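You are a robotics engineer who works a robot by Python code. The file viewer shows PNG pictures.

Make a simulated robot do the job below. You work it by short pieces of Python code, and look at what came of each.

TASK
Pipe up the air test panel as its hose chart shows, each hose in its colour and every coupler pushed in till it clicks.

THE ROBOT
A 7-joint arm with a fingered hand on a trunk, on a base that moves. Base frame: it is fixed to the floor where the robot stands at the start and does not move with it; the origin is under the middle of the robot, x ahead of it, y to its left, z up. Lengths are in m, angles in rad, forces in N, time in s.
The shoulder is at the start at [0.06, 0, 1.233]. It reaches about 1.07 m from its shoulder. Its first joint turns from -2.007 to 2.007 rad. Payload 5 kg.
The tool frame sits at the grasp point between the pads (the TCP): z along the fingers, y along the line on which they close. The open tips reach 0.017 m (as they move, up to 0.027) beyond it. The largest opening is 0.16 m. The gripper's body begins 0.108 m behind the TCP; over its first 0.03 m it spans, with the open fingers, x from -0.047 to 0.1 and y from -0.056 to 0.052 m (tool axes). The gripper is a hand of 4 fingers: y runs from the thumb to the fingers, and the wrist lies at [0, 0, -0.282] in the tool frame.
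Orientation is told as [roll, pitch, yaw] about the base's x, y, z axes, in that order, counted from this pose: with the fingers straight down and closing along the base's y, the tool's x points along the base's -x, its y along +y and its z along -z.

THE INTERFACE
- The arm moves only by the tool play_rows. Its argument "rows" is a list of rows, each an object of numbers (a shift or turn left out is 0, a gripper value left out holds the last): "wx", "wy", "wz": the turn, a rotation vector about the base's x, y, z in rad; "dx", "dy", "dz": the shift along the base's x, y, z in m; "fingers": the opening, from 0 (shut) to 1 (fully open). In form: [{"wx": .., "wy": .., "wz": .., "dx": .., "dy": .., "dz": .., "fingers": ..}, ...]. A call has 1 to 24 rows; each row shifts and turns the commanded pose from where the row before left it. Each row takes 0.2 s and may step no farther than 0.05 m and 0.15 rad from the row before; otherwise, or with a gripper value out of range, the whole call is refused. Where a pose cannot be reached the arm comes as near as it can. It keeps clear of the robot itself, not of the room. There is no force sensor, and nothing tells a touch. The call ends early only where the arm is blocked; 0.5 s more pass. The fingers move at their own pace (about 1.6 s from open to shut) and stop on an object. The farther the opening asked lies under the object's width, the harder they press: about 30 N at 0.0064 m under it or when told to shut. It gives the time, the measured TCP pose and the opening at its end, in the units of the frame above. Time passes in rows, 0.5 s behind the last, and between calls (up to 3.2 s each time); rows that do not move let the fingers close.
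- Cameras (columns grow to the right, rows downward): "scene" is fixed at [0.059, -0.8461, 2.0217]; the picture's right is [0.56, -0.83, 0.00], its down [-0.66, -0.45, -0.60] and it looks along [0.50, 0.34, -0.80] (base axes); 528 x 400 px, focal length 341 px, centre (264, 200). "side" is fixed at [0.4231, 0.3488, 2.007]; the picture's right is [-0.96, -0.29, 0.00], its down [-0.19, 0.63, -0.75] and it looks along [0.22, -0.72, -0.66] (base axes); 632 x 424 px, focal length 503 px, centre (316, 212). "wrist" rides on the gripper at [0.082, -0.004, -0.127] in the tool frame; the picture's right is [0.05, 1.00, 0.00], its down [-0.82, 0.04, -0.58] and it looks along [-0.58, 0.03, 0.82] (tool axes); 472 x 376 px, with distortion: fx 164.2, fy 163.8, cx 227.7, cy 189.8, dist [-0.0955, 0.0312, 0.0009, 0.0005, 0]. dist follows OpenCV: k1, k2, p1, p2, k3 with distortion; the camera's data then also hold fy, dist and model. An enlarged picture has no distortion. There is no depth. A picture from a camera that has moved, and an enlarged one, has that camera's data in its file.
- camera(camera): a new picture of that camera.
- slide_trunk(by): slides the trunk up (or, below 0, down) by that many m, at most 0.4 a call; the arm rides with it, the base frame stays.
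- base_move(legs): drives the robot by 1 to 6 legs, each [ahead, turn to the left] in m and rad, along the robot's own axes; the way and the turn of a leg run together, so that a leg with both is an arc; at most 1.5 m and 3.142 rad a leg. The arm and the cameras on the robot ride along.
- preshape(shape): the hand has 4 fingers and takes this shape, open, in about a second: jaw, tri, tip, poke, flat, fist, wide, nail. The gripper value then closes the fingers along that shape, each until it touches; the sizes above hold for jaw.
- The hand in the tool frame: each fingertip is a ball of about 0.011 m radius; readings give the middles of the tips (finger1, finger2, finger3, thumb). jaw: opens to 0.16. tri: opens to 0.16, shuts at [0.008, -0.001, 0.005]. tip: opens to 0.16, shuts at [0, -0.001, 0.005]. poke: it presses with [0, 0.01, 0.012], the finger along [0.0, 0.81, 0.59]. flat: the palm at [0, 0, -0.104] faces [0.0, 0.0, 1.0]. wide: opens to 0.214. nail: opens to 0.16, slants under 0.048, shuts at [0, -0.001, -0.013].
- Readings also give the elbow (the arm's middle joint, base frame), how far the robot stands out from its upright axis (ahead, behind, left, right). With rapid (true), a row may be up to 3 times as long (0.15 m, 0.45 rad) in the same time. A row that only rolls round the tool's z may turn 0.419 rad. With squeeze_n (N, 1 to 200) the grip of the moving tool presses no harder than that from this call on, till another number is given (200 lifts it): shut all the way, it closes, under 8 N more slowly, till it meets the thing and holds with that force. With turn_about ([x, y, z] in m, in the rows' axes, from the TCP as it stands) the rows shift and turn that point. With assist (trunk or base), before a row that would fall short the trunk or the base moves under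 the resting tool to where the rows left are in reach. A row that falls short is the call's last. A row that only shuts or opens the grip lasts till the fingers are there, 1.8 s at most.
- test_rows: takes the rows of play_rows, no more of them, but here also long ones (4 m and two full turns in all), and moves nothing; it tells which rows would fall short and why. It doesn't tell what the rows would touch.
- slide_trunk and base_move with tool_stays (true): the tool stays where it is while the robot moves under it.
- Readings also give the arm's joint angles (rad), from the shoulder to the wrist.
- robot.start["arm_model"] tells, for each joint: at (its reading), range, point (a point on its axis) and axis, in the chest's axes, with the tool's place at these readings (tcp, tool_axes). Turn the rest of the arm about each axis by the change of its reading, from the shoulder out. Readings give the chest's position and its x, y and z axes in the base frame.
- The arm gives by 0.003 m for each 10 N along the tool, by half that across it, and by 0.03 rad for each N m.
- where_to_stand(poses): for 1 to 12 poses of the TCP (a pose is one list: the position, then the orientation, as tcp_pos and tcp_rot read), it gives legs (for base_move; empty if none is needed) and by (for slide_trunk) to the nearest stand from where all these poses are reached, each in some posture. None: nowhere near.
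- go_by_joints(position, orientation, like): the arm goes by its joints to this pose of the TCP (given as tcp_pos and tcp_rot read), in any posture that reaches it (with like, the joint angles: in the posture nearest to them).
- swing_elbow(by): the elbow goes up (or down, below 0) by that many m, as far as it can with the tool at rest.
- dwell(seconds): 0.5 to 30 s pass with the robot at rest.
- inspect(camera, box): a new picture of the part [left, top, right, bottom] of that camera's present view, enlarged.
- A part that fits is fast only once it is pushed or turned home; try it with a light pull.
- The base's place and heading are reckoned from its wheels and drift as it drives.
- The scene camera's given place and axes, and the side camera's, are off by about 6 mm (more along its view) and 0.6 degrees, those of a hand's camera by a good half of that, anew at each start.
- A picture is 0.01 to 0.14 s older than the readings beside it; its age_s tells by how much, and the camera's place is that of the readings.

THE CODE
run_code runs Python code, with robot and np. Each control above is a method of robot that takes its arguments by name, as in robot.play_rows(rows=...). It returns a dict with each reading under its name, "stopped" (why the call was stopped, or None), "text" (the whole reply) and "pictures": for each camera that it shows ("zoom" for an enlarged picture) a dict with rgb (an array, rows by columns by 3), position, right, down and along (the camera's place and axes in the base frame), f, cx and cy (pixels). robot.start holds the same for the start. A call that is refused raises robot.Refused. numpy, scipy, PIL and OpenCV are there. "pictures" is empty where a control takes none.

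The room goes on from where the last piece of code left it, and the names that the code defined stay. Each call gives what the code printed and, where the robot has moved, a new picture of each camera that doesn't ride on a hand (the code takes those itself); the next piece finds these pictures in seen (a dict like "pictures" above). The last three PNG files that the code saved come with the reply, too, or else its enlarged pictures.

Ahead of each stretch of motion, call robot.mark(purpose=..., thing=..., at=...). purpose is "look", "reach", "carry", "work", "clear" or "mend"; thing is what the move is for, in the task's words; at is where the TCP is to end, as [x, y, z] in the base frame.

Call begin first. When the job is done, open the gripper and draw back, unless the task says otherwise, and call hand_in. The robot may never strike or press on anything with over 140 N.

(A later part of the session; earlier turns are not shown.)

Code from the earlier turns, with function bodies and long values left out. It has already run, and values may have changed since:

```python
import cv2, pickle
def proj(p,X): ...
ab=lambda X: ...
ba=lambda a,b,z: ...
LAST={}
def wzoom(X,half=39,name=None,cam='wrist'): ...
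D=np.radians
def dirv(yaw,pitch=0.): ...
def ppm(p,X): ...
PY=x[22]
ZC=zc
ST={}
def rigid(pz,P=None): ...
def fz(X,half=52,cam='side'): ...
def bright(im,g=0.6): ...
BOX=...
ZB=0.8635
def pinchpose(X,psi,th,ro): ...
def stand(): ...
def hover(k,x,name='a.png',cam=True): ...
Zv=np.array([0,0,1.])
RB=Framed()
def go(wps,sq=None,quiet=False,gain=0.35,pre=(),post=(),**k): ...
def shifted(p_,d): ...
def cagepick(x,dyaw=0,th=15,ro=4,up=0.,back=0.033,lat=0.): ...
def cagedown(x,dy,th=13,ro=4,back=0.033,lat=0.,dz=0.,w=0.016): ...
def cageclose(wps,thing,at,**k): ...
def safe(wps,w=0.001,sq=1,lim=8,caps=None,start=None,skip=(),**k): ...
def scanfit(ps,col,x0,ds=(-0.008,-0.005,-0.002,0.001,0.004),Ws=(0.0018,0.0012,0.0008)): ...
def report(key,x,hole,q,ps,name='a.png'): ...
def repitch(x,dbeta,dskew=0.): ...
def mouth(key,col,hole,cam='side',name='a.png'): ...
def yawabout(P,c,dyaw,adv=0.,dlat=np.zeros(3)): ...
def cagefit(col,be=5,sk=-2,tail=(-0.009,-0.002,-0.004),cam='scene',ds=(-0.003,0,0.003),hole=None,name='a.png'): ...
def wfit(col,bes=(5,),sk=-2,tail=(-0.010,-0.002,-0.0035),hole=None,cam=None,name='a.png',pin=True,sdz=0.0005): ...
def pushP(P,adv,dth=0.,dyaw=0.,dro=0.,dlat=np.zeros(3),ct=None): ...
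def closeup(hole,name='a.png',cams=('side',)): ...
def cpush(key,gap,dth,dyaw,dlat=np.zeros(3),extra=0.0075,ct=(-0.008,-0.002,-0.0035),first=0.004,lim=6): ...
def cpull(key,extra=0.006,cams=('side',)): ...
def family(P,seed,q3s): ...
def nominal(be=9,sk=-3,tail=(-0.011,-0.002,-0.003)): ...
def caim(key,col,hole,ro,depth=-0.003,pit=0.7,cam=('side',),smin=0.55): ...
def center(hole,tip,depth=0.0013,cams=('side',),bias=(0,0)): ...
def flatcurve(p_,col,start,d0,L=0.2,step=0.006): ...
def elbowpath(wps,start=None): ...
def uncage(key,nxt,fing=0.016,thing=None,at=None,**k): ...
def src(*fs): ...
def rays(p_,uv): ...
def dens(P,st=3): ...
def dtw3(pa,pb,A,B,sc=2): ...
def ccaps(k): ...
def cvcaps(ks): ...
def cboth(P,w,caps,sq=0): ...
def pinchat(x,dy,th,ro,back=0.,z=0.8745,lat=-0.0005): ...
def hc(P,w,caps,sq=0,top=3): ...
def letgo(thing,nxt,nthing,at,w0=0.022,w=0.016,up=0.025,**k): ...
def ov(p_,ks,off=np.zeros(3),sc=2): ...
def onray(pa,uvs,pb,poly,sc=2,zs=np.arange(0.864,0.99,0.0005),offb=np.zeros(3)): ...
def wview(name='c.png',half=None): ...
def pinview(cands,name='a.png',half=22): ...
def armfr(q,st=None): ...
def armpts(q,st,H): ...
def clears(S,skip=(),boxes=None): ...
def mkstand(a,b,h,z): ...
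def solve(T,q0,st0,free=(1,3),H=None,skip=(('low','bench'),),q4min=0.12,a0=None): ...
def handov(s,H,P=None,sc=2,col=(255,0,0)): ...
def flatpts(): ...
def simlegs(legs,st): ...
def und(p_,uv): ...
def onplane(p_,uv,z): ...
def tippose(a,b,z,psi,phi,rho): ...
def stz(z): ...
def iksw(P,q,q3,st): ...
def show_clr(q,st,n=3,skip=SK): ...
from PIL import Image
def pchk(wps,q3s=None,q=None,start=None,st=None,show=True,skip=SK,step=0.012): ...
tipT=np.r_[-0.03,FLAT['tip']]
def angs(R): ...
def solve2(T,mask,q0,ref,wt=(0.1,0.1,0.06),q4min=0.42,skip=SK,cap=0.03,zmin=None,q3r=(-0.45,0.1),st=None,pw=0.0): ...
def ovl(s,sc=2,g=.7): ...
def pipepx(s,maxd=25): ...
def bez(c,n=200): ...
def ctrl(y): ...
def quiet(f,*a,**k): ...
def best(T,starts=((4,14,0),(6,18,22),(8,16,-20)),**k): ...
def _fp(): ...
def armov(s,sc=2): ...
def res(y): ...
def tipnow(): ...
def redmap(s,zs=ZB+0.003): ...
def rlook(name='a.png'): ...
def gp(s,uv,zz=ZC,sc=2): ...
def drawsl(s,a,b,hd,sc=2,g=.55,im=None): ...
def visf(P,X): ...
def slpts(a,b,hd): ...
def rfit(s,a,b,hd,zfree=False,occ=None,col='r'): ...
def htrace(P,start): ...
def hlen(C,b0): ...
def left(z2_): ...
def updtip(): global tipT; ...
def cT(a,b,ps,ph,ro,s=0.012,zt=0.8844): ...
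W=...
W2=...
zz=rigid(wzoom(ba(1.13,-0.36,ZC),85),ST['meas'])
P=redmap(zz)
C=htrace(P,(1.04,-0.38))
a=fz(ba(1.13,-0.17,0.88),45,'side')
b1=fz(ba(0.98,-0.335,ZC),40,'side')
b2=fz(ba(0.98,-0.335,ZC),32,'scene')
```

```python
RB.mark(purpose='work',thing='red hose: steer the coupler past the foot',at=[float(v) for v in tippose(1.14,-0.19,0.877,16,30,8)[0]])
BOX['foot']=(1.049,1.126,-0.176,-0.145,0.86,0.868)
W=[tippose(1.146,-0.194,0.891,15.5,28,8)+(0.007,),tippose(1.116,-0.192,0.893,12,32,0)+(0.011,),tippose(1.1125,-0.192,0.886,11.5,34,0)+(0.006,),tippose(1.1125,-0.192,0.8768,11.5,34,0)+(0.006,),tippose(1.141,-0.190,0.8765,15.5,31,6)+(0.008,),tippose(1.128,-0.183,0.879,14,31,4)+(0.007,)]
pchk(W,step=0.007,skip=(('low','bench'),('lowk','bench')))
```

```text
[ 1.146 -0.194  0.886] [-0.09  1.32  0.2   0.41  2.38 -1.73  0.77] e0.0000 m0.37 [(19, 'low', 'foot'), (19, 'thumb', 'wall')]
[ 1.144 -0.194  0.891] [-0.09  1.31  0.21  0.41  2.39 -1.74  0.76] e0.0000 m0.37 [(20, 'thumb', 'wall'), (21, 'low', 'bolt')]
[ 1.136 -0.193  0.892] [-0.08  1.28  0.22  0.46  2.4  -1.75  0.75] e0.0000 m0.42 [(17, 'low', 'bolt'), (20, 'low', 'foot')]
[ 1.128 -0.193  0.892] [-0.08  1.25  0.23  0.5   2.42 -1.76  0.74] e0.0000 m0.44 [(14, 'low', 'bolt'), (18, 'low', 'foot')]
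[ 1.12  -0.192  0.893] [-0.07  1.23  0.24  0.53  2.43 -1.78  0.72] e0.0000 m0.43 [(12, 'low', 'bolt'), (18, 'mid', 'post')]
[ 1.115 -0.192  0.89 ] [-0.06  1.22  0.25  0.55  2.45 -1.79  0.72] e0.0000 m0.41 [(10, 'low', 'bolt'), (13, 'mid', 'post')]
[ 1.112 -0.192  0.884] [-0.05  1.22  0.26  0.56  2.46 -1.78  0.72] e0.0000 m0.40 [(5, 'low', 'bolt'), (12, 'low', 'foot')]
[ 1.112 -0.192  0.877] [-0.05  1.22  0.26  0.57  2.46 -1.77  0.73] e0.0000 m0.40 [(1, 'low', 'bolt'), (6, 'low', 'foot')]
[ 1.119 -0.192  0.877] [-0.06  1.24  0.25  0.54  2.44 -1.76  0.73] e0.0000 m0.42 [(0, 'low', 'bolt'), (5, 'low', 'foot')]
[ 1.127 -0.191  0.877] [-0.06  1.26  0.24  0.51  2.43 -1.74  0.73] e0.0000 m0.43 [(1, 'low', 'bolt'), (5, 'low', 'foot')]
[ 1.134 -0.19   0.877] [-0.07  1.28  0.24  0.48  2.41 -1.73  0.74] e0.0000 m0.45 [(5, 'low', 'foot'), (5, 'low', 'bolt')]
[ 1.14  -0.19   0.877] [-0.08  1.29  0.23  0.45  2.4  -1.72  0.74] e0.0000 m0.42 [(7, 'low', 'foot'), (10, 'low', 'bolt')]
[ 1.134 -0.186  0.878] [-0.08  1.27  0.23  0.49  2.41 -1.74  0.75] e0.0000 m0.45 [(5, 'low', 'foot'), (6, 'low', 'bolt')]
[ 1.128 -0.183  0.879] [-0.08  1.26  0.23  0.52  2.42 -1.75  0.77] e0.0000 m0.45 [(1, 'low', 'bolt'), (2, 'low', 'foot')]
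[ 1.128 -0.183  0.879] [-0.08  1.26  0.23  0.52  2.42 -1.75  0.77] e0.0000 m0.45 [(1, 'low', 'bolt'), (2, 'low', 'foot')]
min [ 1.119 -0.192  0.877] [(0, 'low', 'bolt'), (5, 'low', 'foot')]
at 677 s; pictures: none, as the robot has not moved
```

```python
W=[tippose(1.146,-0.194,0.891,15.5,28,8)+(0.007,),tippose(1.117,-0.194,0.893,12,34,0)+(0.011,),tippose(1.1135,-0.194,0.886,11.5,37,0)+(0.006,),tippose(1.1135,-0.194,0.878,11.5,37,0)+(0.006,),tippose(1.128,-0.193,0.878,13.5,36,3)+(0.008,),tippose(1.142,-0.190,0.877,15.5,33,6)+(0.008,),tippose(1.131,-0.187,0.880,14,33,4)+(0.007,)]
pchk(W,step=0.007,skip=(('low','bench'),('lowk','bench')),show=False)
go(W,wmax=0.07,gain=0.3)
print(updtip(),tipnow(),show_clr(np.array(LAST['joint angles']),stand(),4))
zz=rigid(wzoom(ba(1.15,-0.21,ZC),42),ST['meas']);Image.fromarray(drawsl(zz,1.151,-0.187,0)).save('a.png')
a=fz(ba(1.13,-0.17,0.88),45,'side');Image.fromarray(cv2.resize(bright(a['rgb'],.7),None,fx=2,fy=2,interpolation=cv2.INTER_CUBIC)).save('b.png')
```

```text
min [ 1.116 -0.194  0.878] [(3, 'low', 'bolt'), (8, 'low', 'foot')]
rows 13 t 679.7 at [ 1.1412 -0.187   0.9148] dev mm [ 1.3  0.5 -0.7] [ 0.003  0.001 -0.002] w 0.0 q [-0.084, 1.267, 0.206, 0.461, 2.482, -1.749, 0.71]
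[-0.0302, 0.0117, 0.0165] [ 1.132  -0.186   0.8795 13.8312 33.1606  3.9062] [(11, 'lowk', 'bolt'), (19, 'lowk', 'foot'), (23, 'lowk', 'bench'), (26, 'mid', 'post')]
at 680 s; pictures: scene, side, a.png, b.png
```

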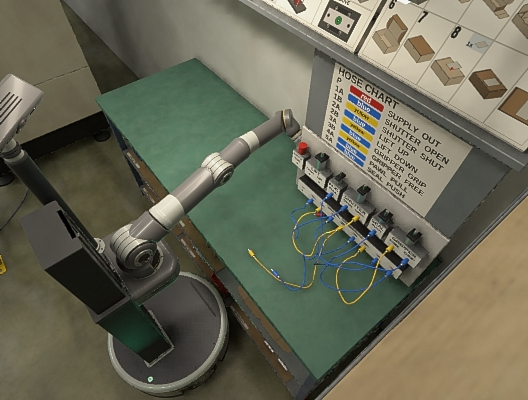

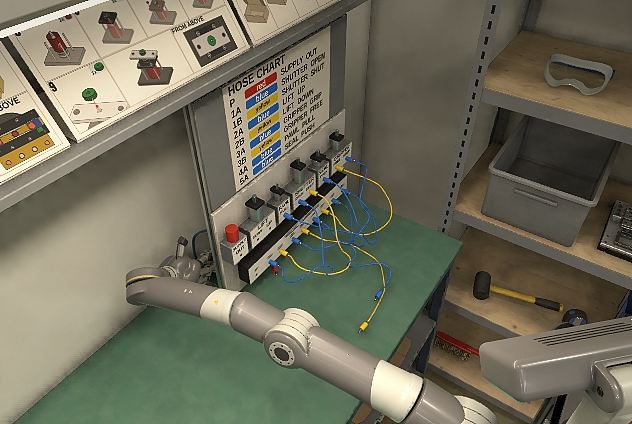

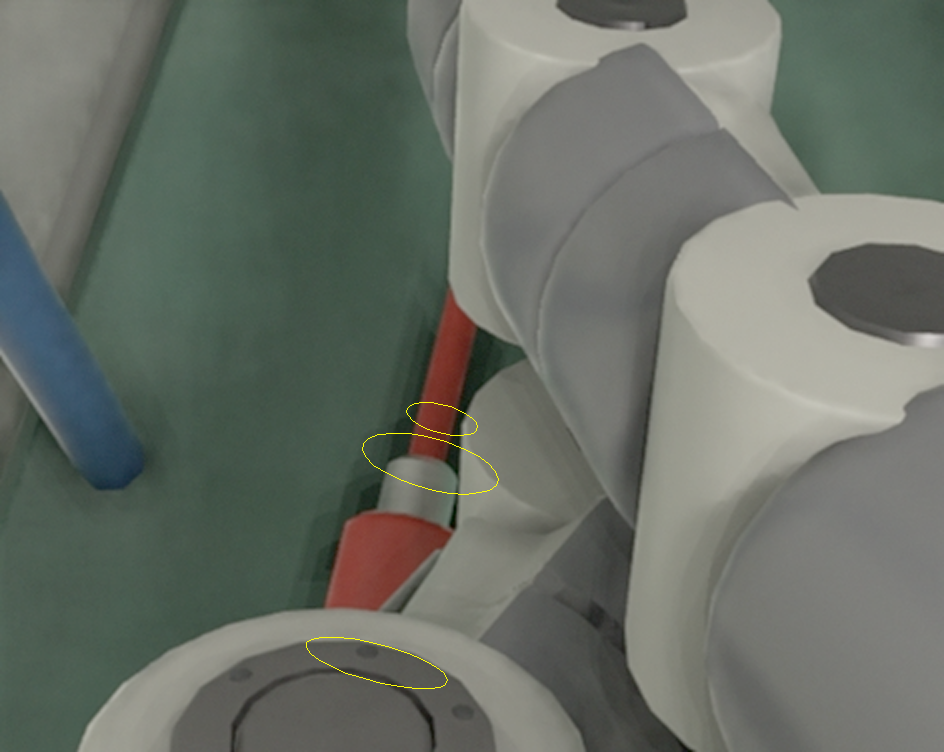

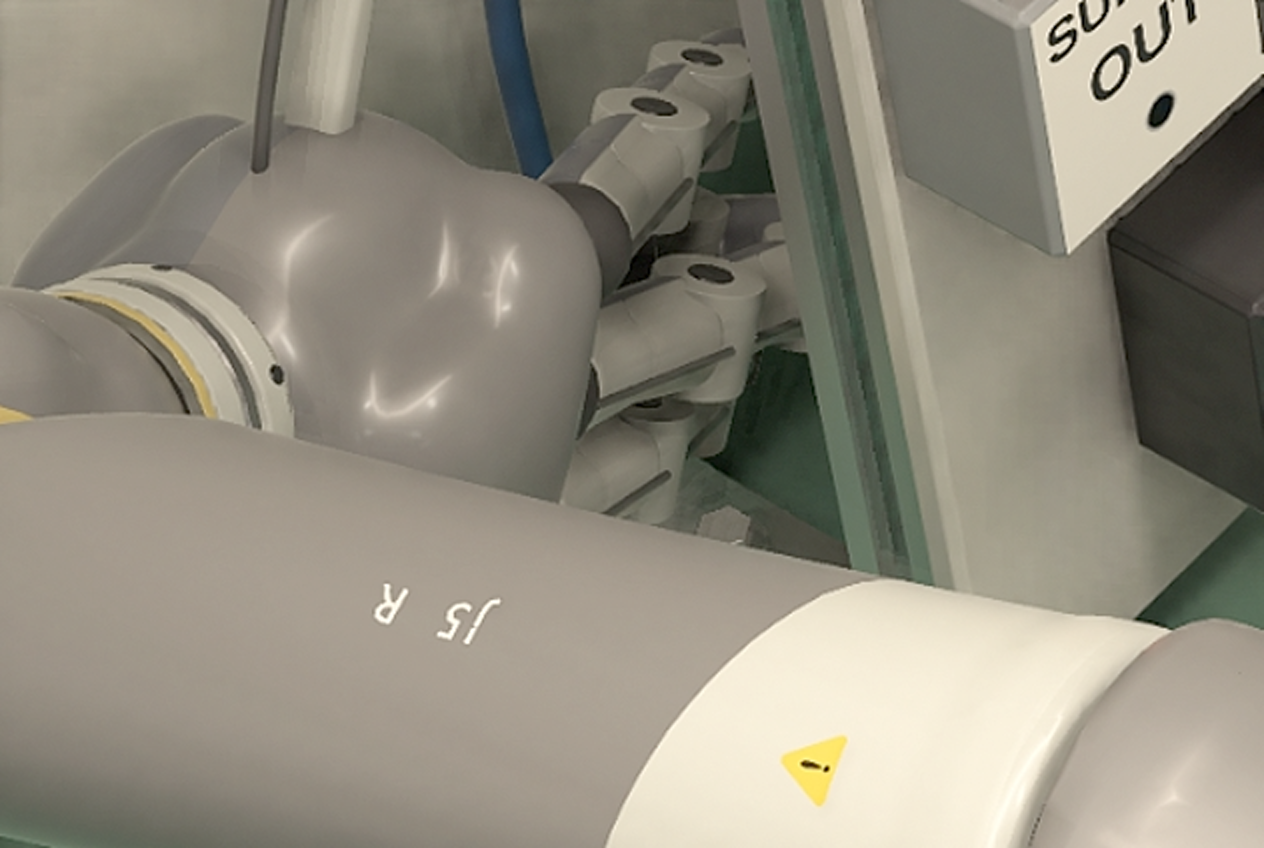

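```python
print('rear',gp(zz,[(403,535)]),'ferrule',gp(zz,[(424,470)]),'hose',gp(zz,[(430,445),(458,320)],ZC-0.001))
RB.mark(purpose='work',thing='red hose: draw the coupler out by its rear edge',at=[float(v) for v in tippose(1.12,-0.065,0.88,21,30,8)[0]])
W=[tippose(1.133,-0.190,0.890,14.5,31,5)+(0.008,),tippose(1.149,-0.203,0.891,17,28,8)+(0.009,),tippose(1.1538,-0.208,0.886,17.5,28,8)+(0.005,),tippose(1.1538,-0.207,0.8795,17.5,28,8)+(0.004,)]
W2=[tippose(1.1533,-0.20,0.8795,17.5,28,8)+(0.005,),tippose(1.1514,-0.18,0.8795,18,29,8)+(0.007,),tippose(1.143,-0.14,0.8795,19,30,8)+(0.007,)]
pchk(W+W2+[tippose(1.12,-0.065,0.8795,21,30,8)],step=0.012)
go(W,wmax=0.06,gain=0.2);print(updtip(),tipnow())
go(W2,wmax=0.06,gain=0);print(tipnow(),LAST['fingertips'][2])
w=wview('c.png')
a=fz(ba(1.13,-0.14,0.88),45,'side');Image.fromarray(cv2.resize(bright(a['rgb'],.7),None,fx=2,fy=2,interpolation=cv2.INTER_CUBIC)).save('b.png')
```

```text
rear [[ 1.1518 -0.1899]] ferrule [[ 1.1514 -0.1977]] hose [[ 1.1516 -0.2011]
 [ 1.1523 -0.2166]]
[ 1.134 -0.191  0.89 ] [-0.09  1.26  0.18  0.48  2.45 -1.73  0.73] e0.0000 m0.41 [(20, 'lowk', 'bolt'), (26, 'thumb', 'wall')]
[ 1.145 -0.199  0.891] [-0.09  1.26  0.16  0.49  2.41 -1.68  0.74] e0.0000 m0.45 [(20, 'thumb', 'wall'), (24, 'palm', 'wall')]
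[ 1.153 -0.207  0.887] [-0.08  1.28  0.15  0.46  2.39 -1.65  0.73] e0.0000 m0.43 [(15, 'thumb', 'wall'), (19, 'palm', 'wall')]
[ 1.154 -0.203  0.88 ] [-0.09  1.3   0.15  0.46  2.39 -1.65  0.73] e0.0000 m0.42 [(14, 'thumb', 'wall'), (19, 'palm', 'wall')]
[ 1.152 -0.191  0.879] [-0.1   1.3   0.16  0.45  2.4  -1.66  0.74] e0.0000 m0.42 [(15, 'thumb', 'wall'), (20, 'up', 'pipe')]
[ 1.151 -0.179  0.879] [-0.11  1.29  0.16  0.46  2.41 -1.67  0.75] e0.0000 m0.42 [(17, 'thumb', 'wall'), (17, 'up', 'pipe')]
[ 1.149 -0.168  0.879] [-0.12  1.28  0.17  0.48  2.41 -1.68  0.76] e0.0000 m0.45 [(19, 'lowk', 'foot'), (19, 'up', 'pipe')]
[ 1.146 -0.156  0.879] [-0.13  1.26  0.17  0.5   2.42 -1.68  0.78] e0.0000 m0.45 [(14, 'mid', 'bolt'), (21, 'lowk', 'bench')]
[ 1.144 -0.144  0.879] [-0.15  1.25  0.17  0.52  2.42 -1.69  0.79] e0.0000 m0.44 [(12, 'mid', 'bolt'), (21, 'lowk', 'bench')]
[ 1.141 -0.133  0.88 ] [-0.16  1.24  0.17  0.55  2.42 -1.7   0.81] e0.0000 m0.44 [(12, 'mid', 'bolt'), (21, 'lowk', 'bench')]
[ 1.137 -0.121  0.88 ] [-0.17  1.23  0.17  0.58  2.43 -1.7   0.83] e0.0000 m0.44 [(12, 'mid', 'bolt'), (21, 'lowk', 'bench')]
[ 1.134 -0.11   0.88 ] [-0.18  1.21  0.17  0.6   2.43 -1.71  0.85] e0.0000 m0.43 [(16, 'mid', 'bolt'), (21, 'lowk', 'bench')]
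[ 1.13  -0.099  0.88 ] [-0.2   1.2   0.17  0.62  2.43 -1.72  0.87] e0.0000 m0.43 [(21, 'lowk', 'bench'), (23, 'mid', 'bolt')]
[ 1.127 -0.088  0.88 ] [-0.21  1.19  0.17  0.64  2.44 -1.72  0.88] e0.0000 m0.42 [(21, 'lowk', 'bench'), (26, 'mid', 'bench')]
[ 1.123 -0.076  0.88 ] [-0.22  1.19  0.18  0.65  2.44 -1.73  0.9 ] e0.0000 m0.42 [(21, 'lowk', 'bench'), (26, 'mid', 'bench')]
[ 1.12  -0.065  0.88 ] [-0.24  1.18  0.18  0.67  2.45 -1.74  0.91] e0.0000 m0.42 [(21, 'lowk', 'bench'), (26, 'mid', 'bench')]
[ 1.12  -0.065  0.88 ] [-0.24  1.18  0.18  0.67  2.45 -1.74  0.91] e0.0000 m0.42 [(21, 'lowk', 'bench'), (26, 'mid', 'bench')]
min [ 1.141 -0.133  0.88 ] [(12, 'mid', 'bolt'), (21, 'lowk', 'bench')]
rows 9 t 682.1 at [ 1.1607 -0.2048  0.9148] dev mm [-1.   0.8 -0.5] [0.001 0.005 0.003] w 0.0 q [-0.08, 1.278, 0.154, 0.496, 2.377, -1.637, 0.742]
[-0.0302, 0.0117, 0.0165] [ 1.1526 -0.2063  0.879  17.5251 28.0493  7.6765]
rows 12 t 685.0 at [ 1.1505 -0.1389  0.9149] dev mm [ 0.4 -0.4  0.7] [ 0.002  0.001 -0.004] w 0.0 q [-0.147, 1.251, 0.19, 0.522, 2.417, -1.709, 0.799]
[ 1.1434 -0.1403  0.8802 18.7467 30.1083  7.9224] [-0.0298, 0.0119, 0.0177]
at 686 s; pictures: scene, side, c.png, b.png
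```

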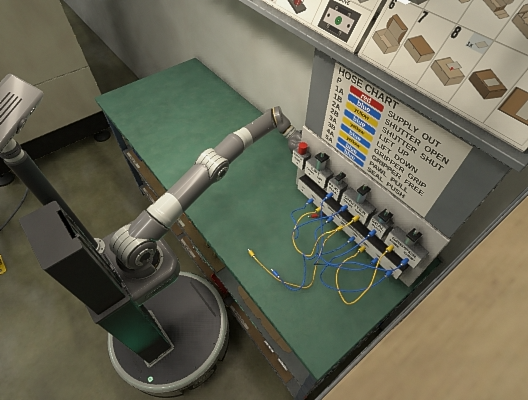

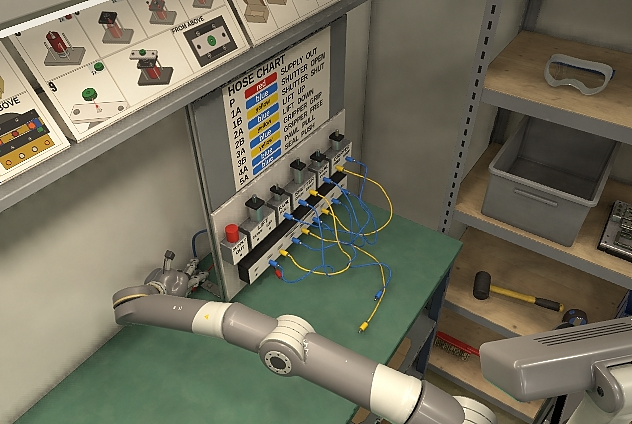

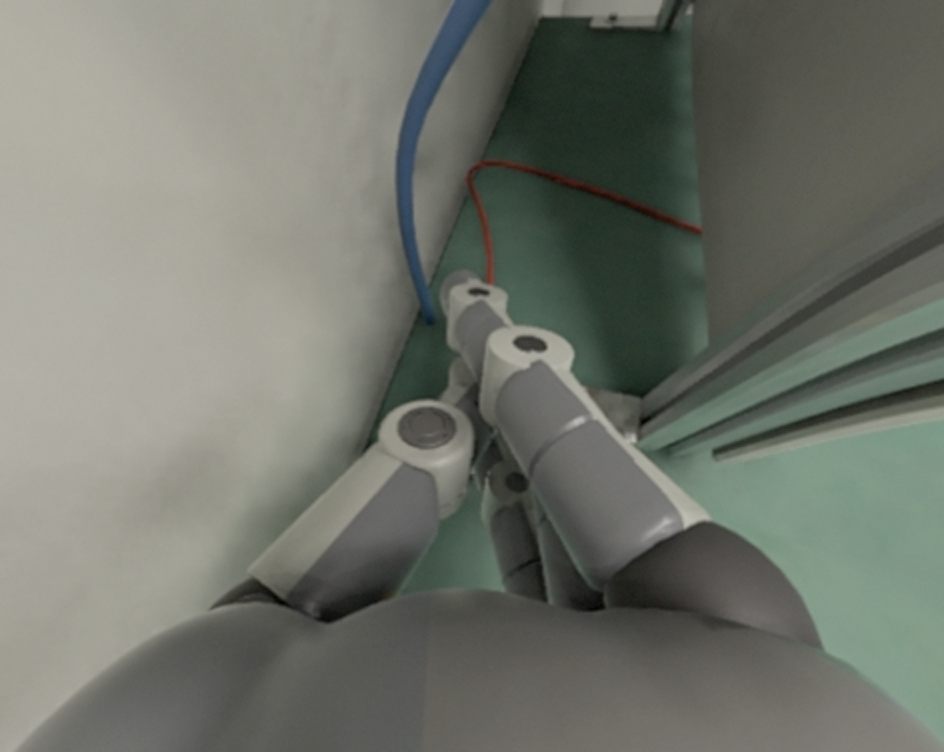

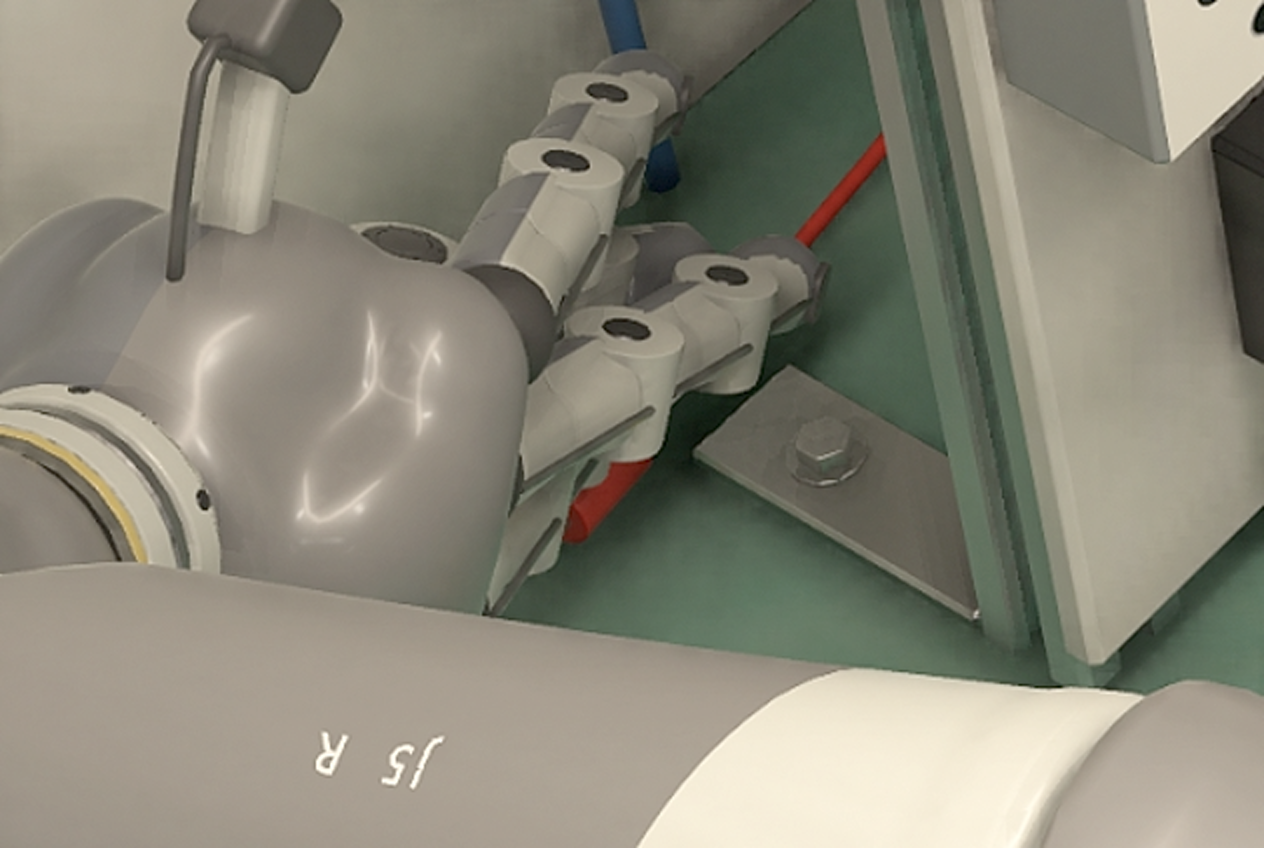

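```python
print('edge',gp(a,[(650,466),(588,536)]),'hose side cam',gp(a,[(806,237),(845,190),(882,146)],ZB+0.003),'foot',gp(a,[(790,366),(694,452)],ZB+0.004))
zz=rigid(wzoom(ba(1.13,-0.26,ZC),70),ST['meas']);P=redmap(zz)
for b_ in np.arange(-0.30,-0.22,0.01):
    k=(np.abs(P[:,1]-b_)<0.003)&(P[:,0]>1.14)
    if k.any(): print(round(b_,2),np.round(P[k,0].mean(),4))
p,R=ST['meas'];im=cv2.resize(bright(a['rgb'],.7),None,fx=2,fy=2,interpolation=cv2.INTER_CUBIC)
for f in LAST['fingertips']:
    u=(proj(a,(p+R@np.array(f))[None])[0]+.5)*2;cv2.circle(im,(int(u[0]),int(u[1])),int(2*0.0095*ppm(a,p)),(255,255,0),1)
Image.fromarray(drawsl(a,1.138,-0.12,-13,im=im)).save('b.png')
```

```text
edge [[ 1.1277 -0.1366]
 [ 1.1251 -0.116 ]] hose side cam [[ 1.1481 -0.2037]
 [ 1.1505 -0.2185]
 [ 1.1527 -0.2325]] foot [[ 1.1249 -0.1746]
 [ 1.1251 -0.1461]]
-0.3 1.1772
-0.29 1.1726
-0.28 1.1685
-0.27 1.1651
-0.26 1.1619
-0.25 1.1592
-0.24 1.1567
-0.23 1.155
at 686 s; pictures: b.png
```

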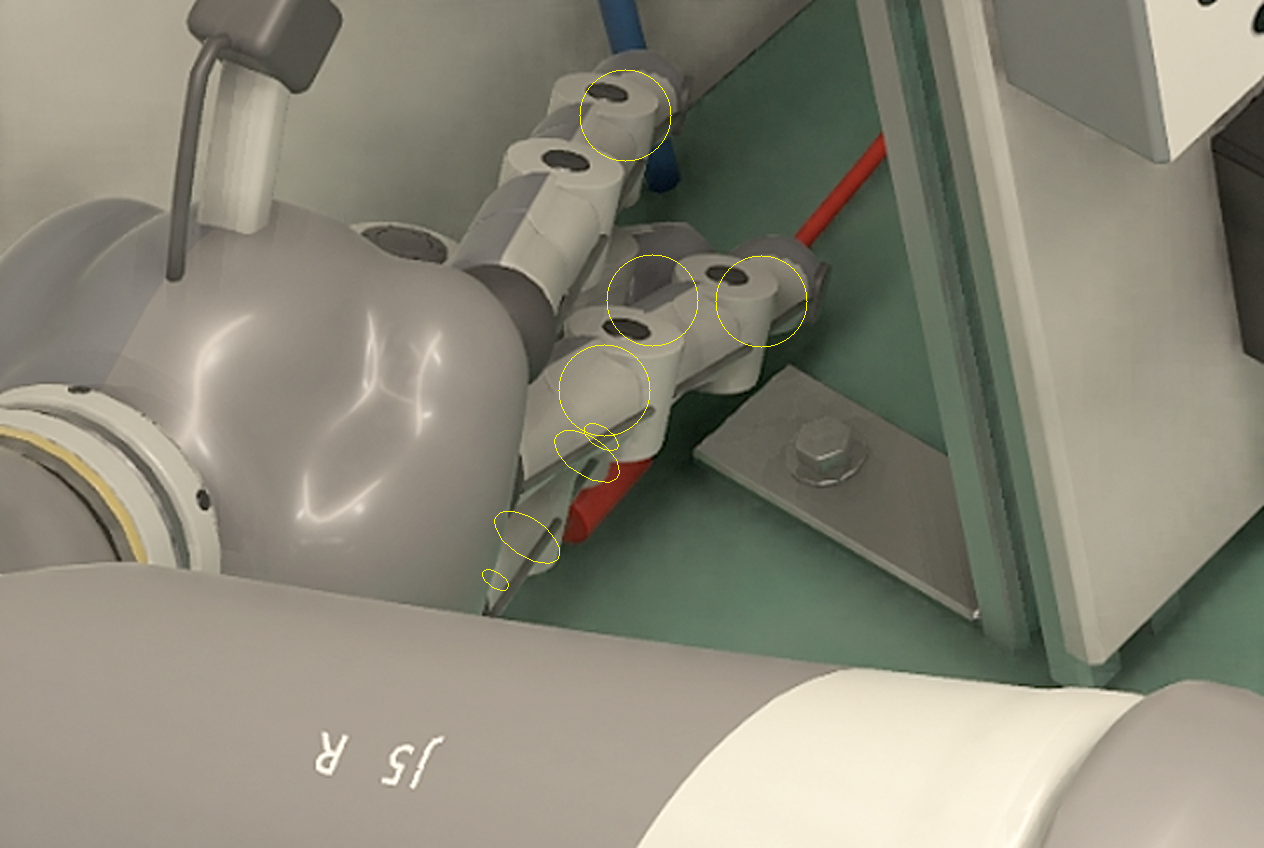

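```python
W2=[tippose(1.1365,-0.117,0.8795,19.5,30,8)+(0.007,),tippose(1.122,-0.062,0.8795,21,30,8)+(0.008,)]
go(W2,wmax=0.06,gain=0);print(tipnow(),LAST['fingertips'][2])
w=wview('c.png')
def sidechk(hd=-13):
    p,R=ST['meas'];t=p+R@tipT;a=fz(t,45,'side');im=cv2.resize(bright(a['rgb'],.7),None,fx=2,fy=2,interpolation=cv2.INTER_CUBIC)
    for f in LAST['fingertips']:
        u=(proj(a,(p+R@np.array(f))[None])[0]+.5)*2;cv2.circle(im,(int(u[0]),int(u[1])),int(2*0.0095*ppm(a,p)),(255,255,0),1)
    Image.fromarray(im).save('b.png');return a
a=sidechk()
```

```text
rows 12 t 688.8 at [ 1.1294 -0.0606  0.9149] dev mm [ 0.7 -1.  -1.8] [ 0.003  0.001 -0.001] w 0.0 q [-0.236, 1.192, 0.201, 0.646, 2.436, -1.758, 0.915]
[ 1.1227 -0.0629  0.8777 20.9455 30.1969  7.97  ] [-0.0307, 0.0122, 0.0173]
at 689 s; pictures: scene, side, c.png, b.png
```

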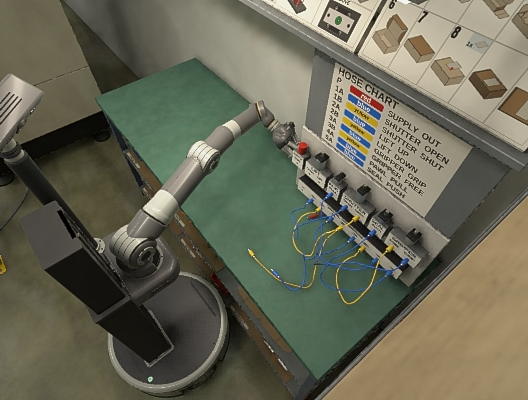

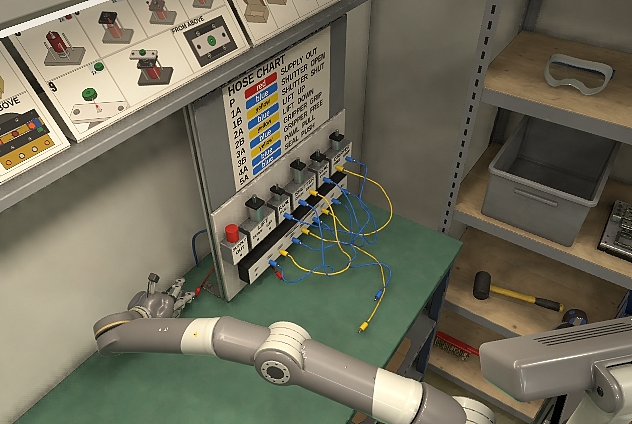

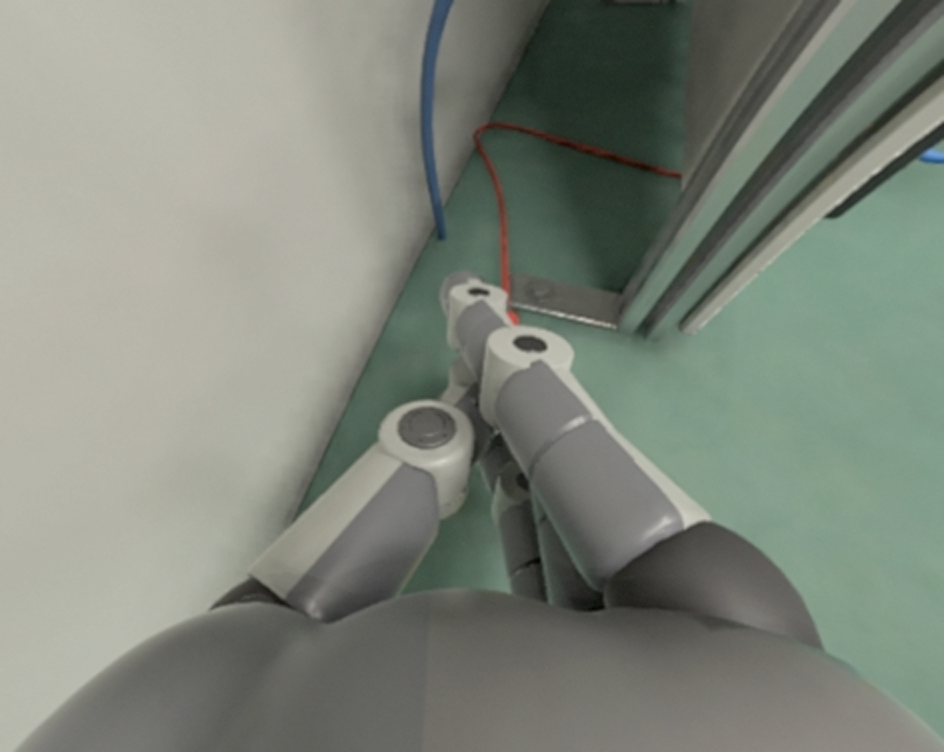

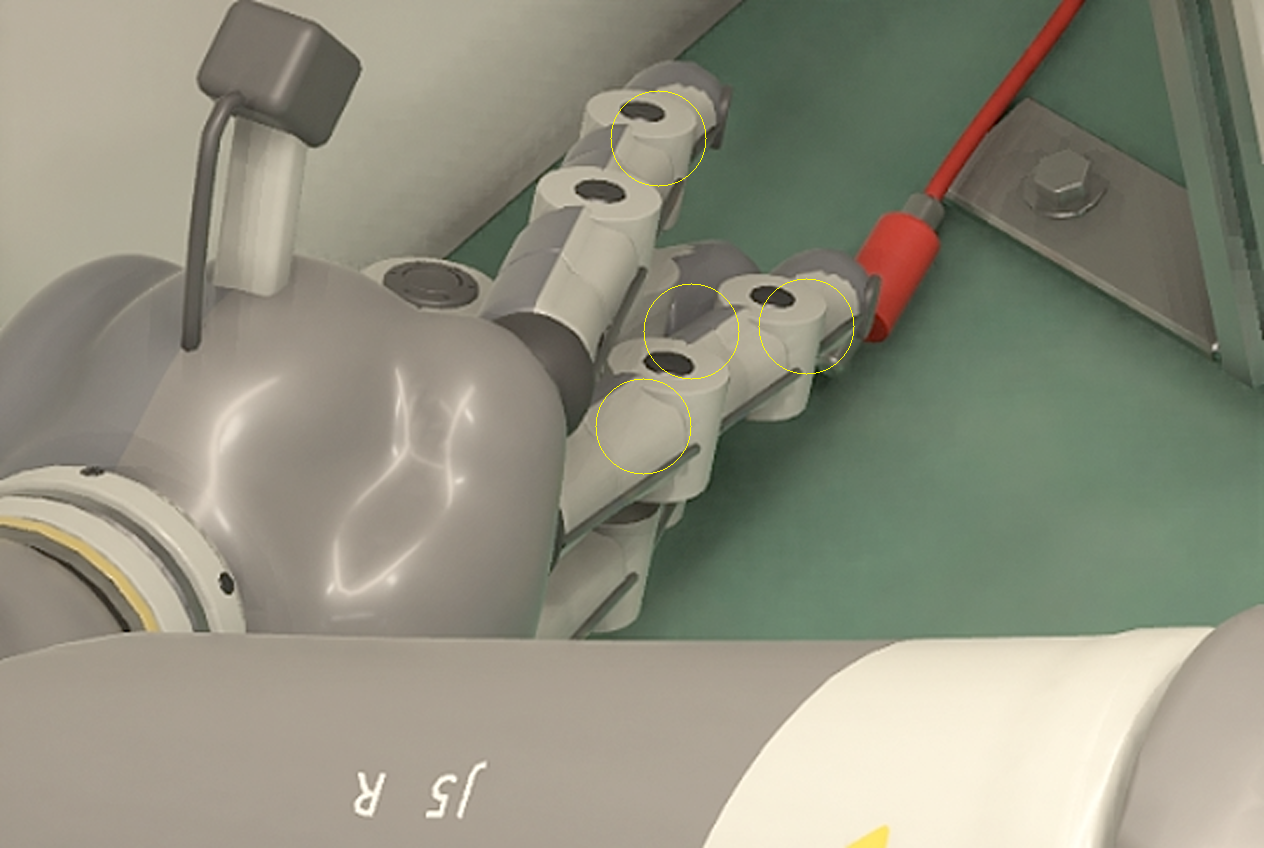

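```python
x=rfit(a,1.119,-0.122,-17,False,lambda E:(E[:,0]>440)|(E[:,1]<122))
print('ferrule side',gp(a,[(924,208)]),'hose',gp(a,[(935,190),(985,115),(1070,5)],ZC-0.003))
zz=rigid(wzoom(ba(1.128,-0.15,ZC),30),ST['meas']);Image.fromarray(drawsl(zz,ab(x[:3])[0]+0.002,ab(x[:3])[1]+0.004,90-np.degrees(x[3]-PY))).save('a.png')
```

```text
[ 1.1145 -0.121   0.8707] heading -9.5 49 0.43
ferrule side [[ 1.12  -0.139]] hose [[ 1.1237 -0.1454]
 [ 1.1294 -0.1661]
 [ 1.1358 -0.1988]]
at 689 s; pictures: a.png
```

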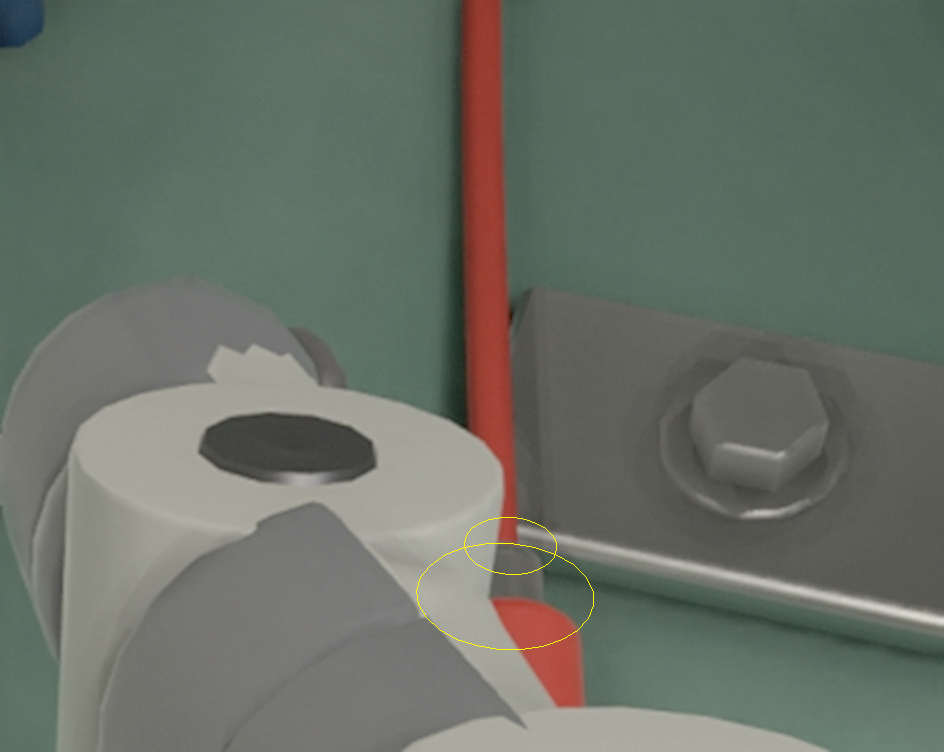

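```python
print('rear',gp(zz,[(502,650)]),'right edge',gp(zz,[(581,645),(583,705)]),'ferrule',gp(zz,[(497,575)]),'hose',gp(zz,[(490,420),(486,290),(482,10)],ZC-0.002),'foot',gp(zz,[(530,290),(516,530)],ZB+0.004),'bolt',gp(zz,[(760,410)],ZB+0.01))
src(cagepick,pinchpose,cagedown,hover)
```

```text
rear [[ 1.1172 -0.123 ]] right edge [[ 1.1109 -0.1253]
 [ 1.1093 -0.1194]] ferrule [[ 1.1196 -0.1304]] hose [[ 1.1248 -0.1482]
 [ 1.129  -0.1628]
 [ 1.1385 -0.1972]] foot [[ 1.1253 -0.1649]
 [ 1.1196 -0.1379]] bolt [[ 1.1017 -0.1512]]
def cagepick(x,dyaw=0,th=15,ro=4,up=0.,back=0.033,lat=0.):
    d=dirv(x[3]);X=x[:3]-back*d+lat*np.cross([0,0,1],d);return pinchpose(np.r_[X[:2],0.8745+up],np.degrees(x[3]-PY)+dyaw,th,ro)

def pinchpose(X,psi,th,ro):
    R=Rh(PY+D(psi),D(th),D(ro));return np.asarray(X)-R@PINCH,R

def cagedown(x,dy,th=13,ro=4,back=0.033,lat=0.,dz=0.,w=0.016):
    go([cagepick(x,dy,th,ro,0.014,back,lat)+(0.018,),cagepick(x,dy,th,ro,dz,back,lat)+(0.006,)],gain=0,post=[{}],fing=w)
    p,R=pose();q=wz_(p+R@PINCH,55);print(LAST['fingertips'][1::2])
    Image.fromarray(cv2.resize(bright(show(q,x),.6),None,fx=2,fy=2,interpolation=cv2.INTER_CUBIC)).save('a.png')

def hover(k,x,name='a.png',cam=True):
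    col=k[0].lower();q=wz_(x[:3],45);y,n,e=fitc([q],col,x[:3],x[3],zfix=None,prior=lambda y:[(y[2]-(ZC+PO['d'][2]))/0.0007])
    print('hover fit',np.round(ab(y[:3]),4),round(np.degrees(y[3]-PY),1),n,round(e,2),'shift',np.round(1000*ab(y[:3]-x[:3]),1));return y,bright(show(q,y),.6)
at 689 s; pictures: none, as the robot has not moved
```

```python
RB.mark(purpose='work',thing='red hose: draw the coupler out by its rear edge',at=[float(v) for v in tippose(1.07,0.01,0.88,23,30,8)[0]])
updtip();tipT[0]=-0.03
W=[tippose(1.124,-0.072,0.891,20.5,30,8)+(0.009,),tippose(1.122,-0.133,0.893,19,31,6)+(0.016,),tippose(1.1225,-0.140,0.886,19,31,6)+(0.005,),tippose(1.1222,-0.139,0.8795,19,31,6)+(0.004,)]
W2=[tippose(1.1203,-0.132,0.8795,19,31,6)+(0.005,),tippose(1.1075,-0.092,0.8795,20,31,7)+(0.007,)]
pchk(W+W2,step=0.008,show=False)
go(W,wmax=0.06,gain=0.2);print(updtip(),tipnow())
go(W2,wmax=0.06,gain=0);print(tipnow(),LAST['fingertips'][2])
a=sidechk()
```

```text
min [ 1.12  -0.13   0.879] [(13, 'mid', 'bolt'), (22, 'lowk', 'bench')]
rows 11 t 691.2 at [ 1.131  -0.1372  0.9151] dev mm [-0.7  0.1  0.1] [-0.004 -0.001 -0.001] w 0.0 q [-0.129, 1.129, 0.199, 0.759, 2.393, -1.66, 0.853]
[-0.0307, 0.0122, 0.0173] [ 1.1215 -0.139   0.8796 18.9707 30.7566  6.039 ]
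rows 9 t 693.6 at [ 1.1159 -0.0903  0.9152] dev mm [-1.4  0.7 -0.2] [ 0.002  0.002 -0.002] w 0.0 q [-0.187, 1.101, 0.202, 0.812, 2.423, -1.703, 0.932]
[ 1.106  -0.0912  0.8793 19.8386 31.1104  6.8581] [-0.0306, 0.0106, 0.0166]
at 694 s; pictures: scene, side, b.png
```

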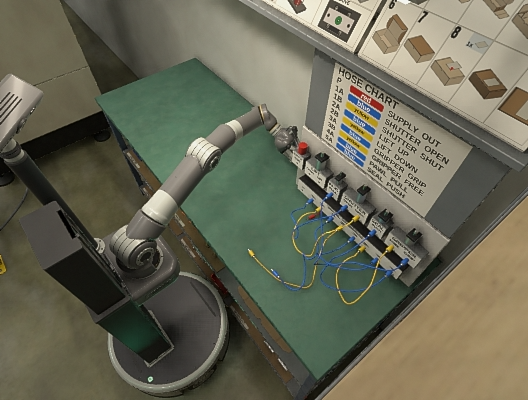

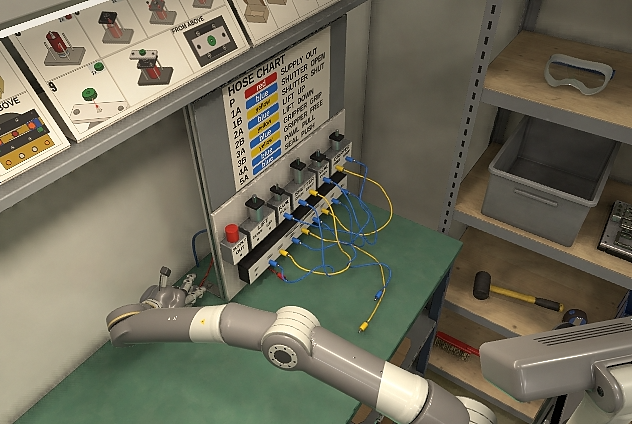

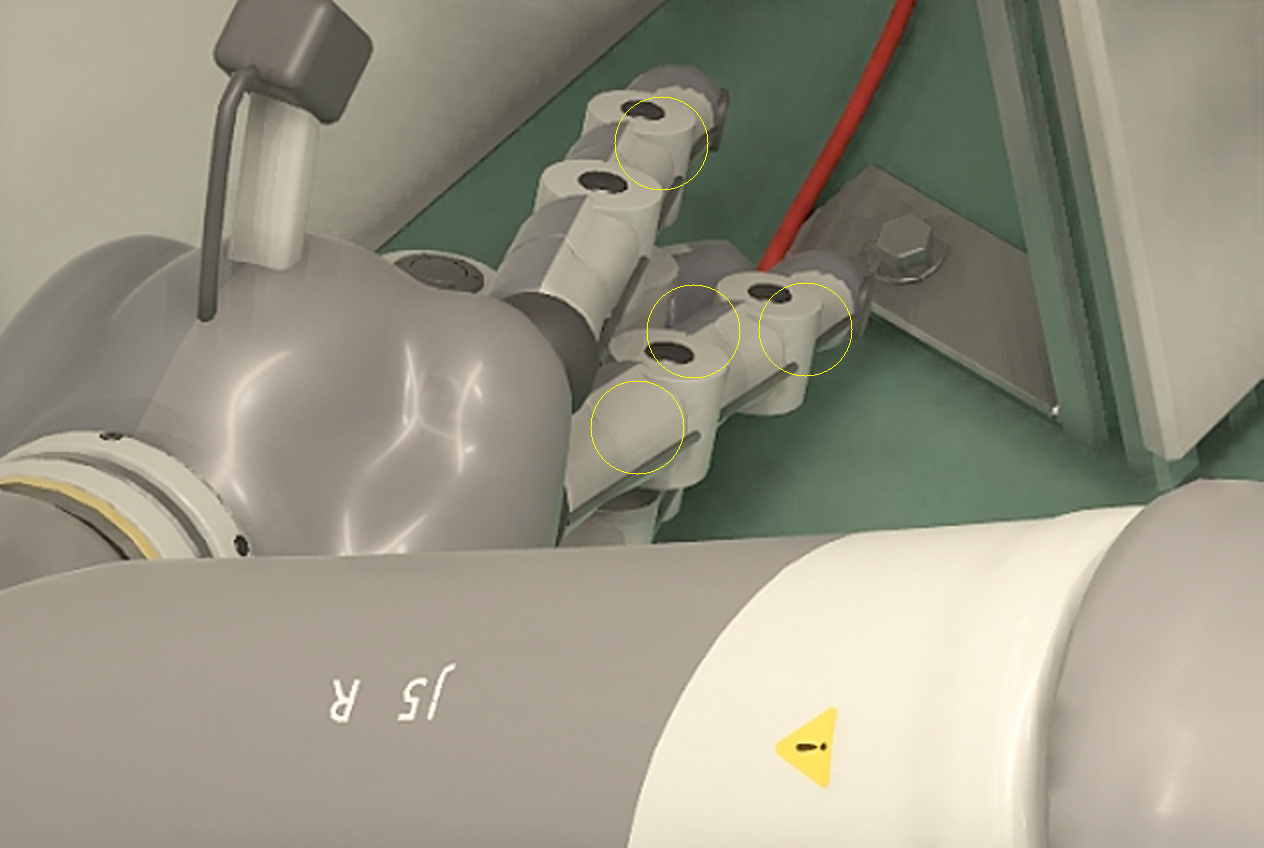

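```python
w=wview('c.png');zz=rigid(wzoom(ba(1.13,-0.25,ZC),85),ST['meas']);P=redmap(zz);C=htrace(P,(1.04,-0.33));print(np.round(C[::3],3))
z,_=rlook()
```

```text
[[ 1.04  -0.302]
 [ 1.04  -0.302]
 [ 1.092 -0.303]
 [ 1.116 -0.303]
 [ 1.14  -0.305]
 [ 1.164 -0.306]
 [ 1.188 -0.304]
 [ 1.2   -0.282]
 [ 1.187 -0.26 ]
 [ 1.172 -0.241]
 [ 1.158 -0.221]
 [ 1.146 -0.2  ]]
loop end b -0.3095
at 694 s; pictures: c.png, a.png
```

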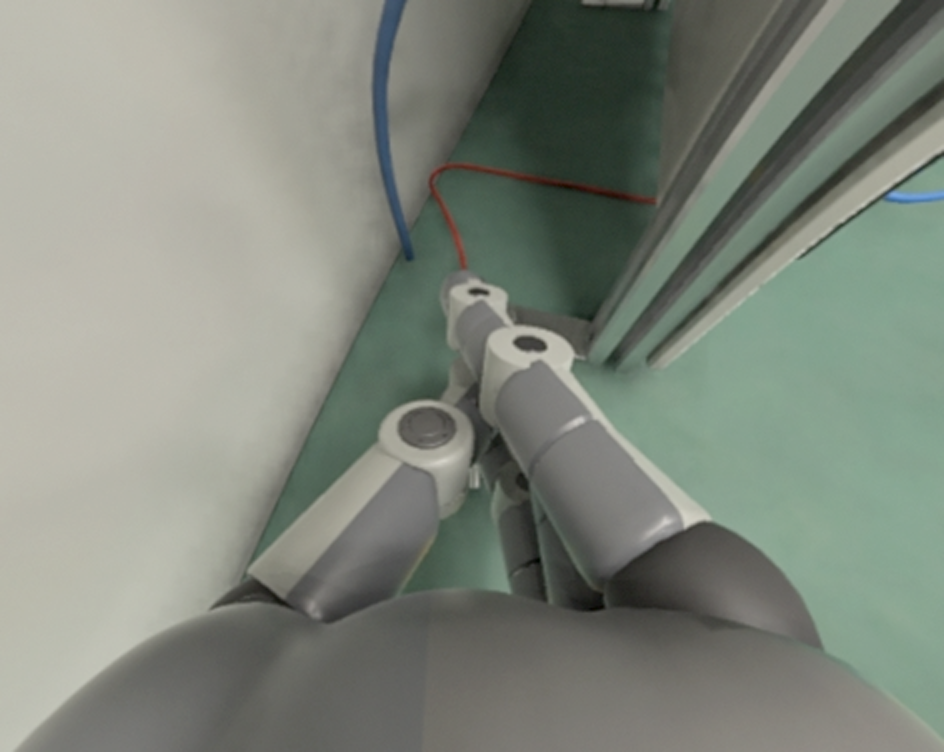

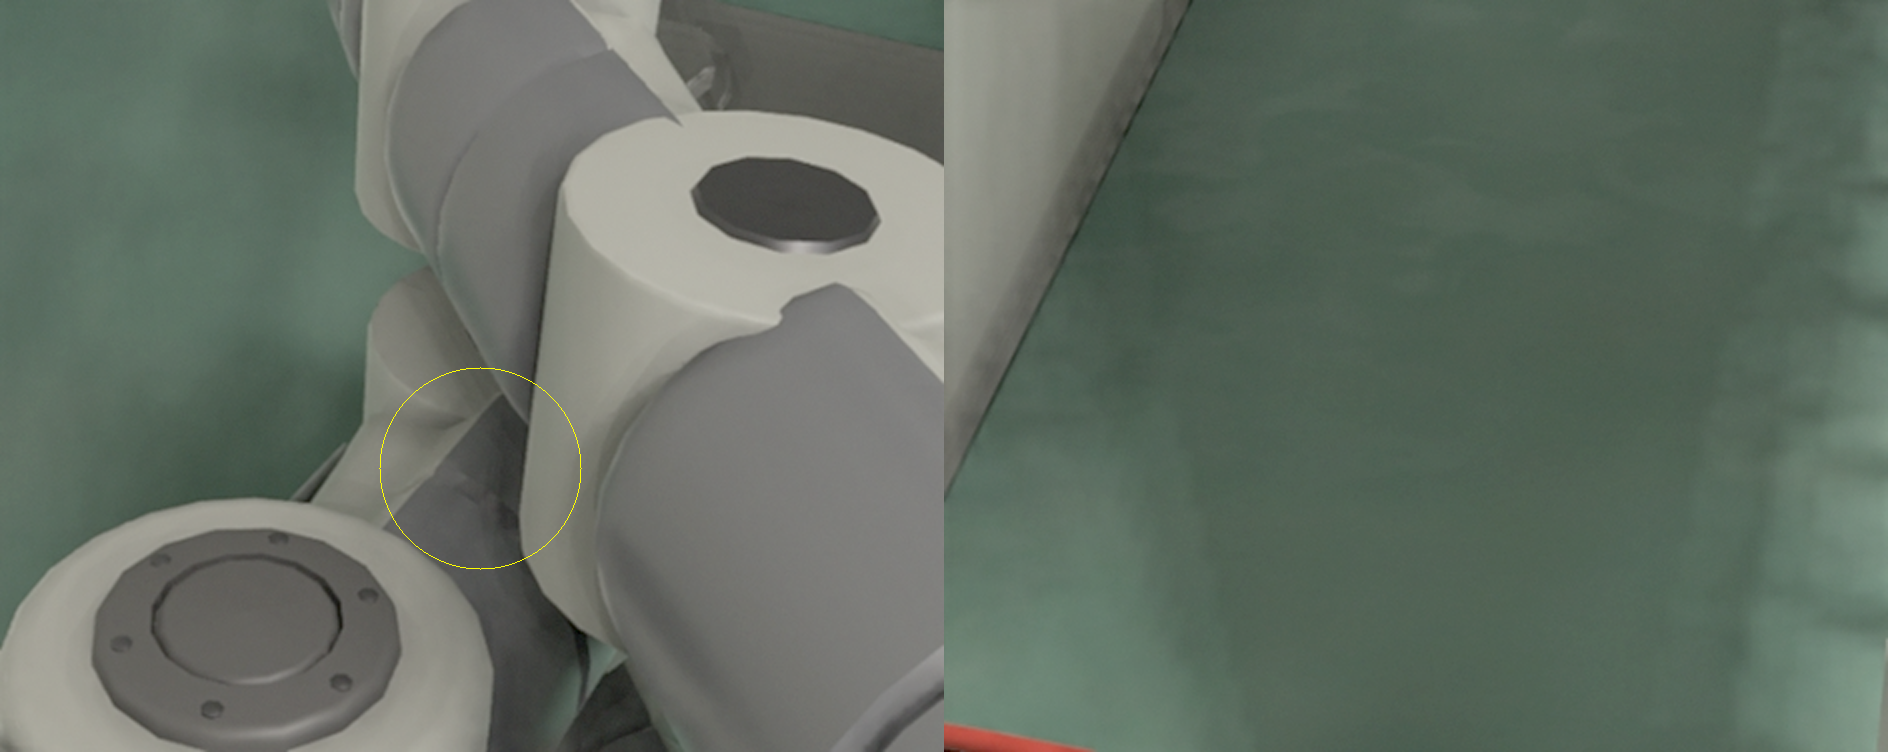

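```python
def pinwin():
    p,R=ST['meas'];t=p+R@tipT;zz=rigid(wzoom(t+0.04*dirv(PY+D(110))-0.009*Zv,24),ST['meas']);Image.fromarray(cv2.resize(bright(zz['rgb'],.6),None,fx=2,fy=2,interpolation=cv2.INTER_CUBIC)).save('a.png');return zz
zz=pinwin()
```

```text
at 694 s; pictures: a.png
```

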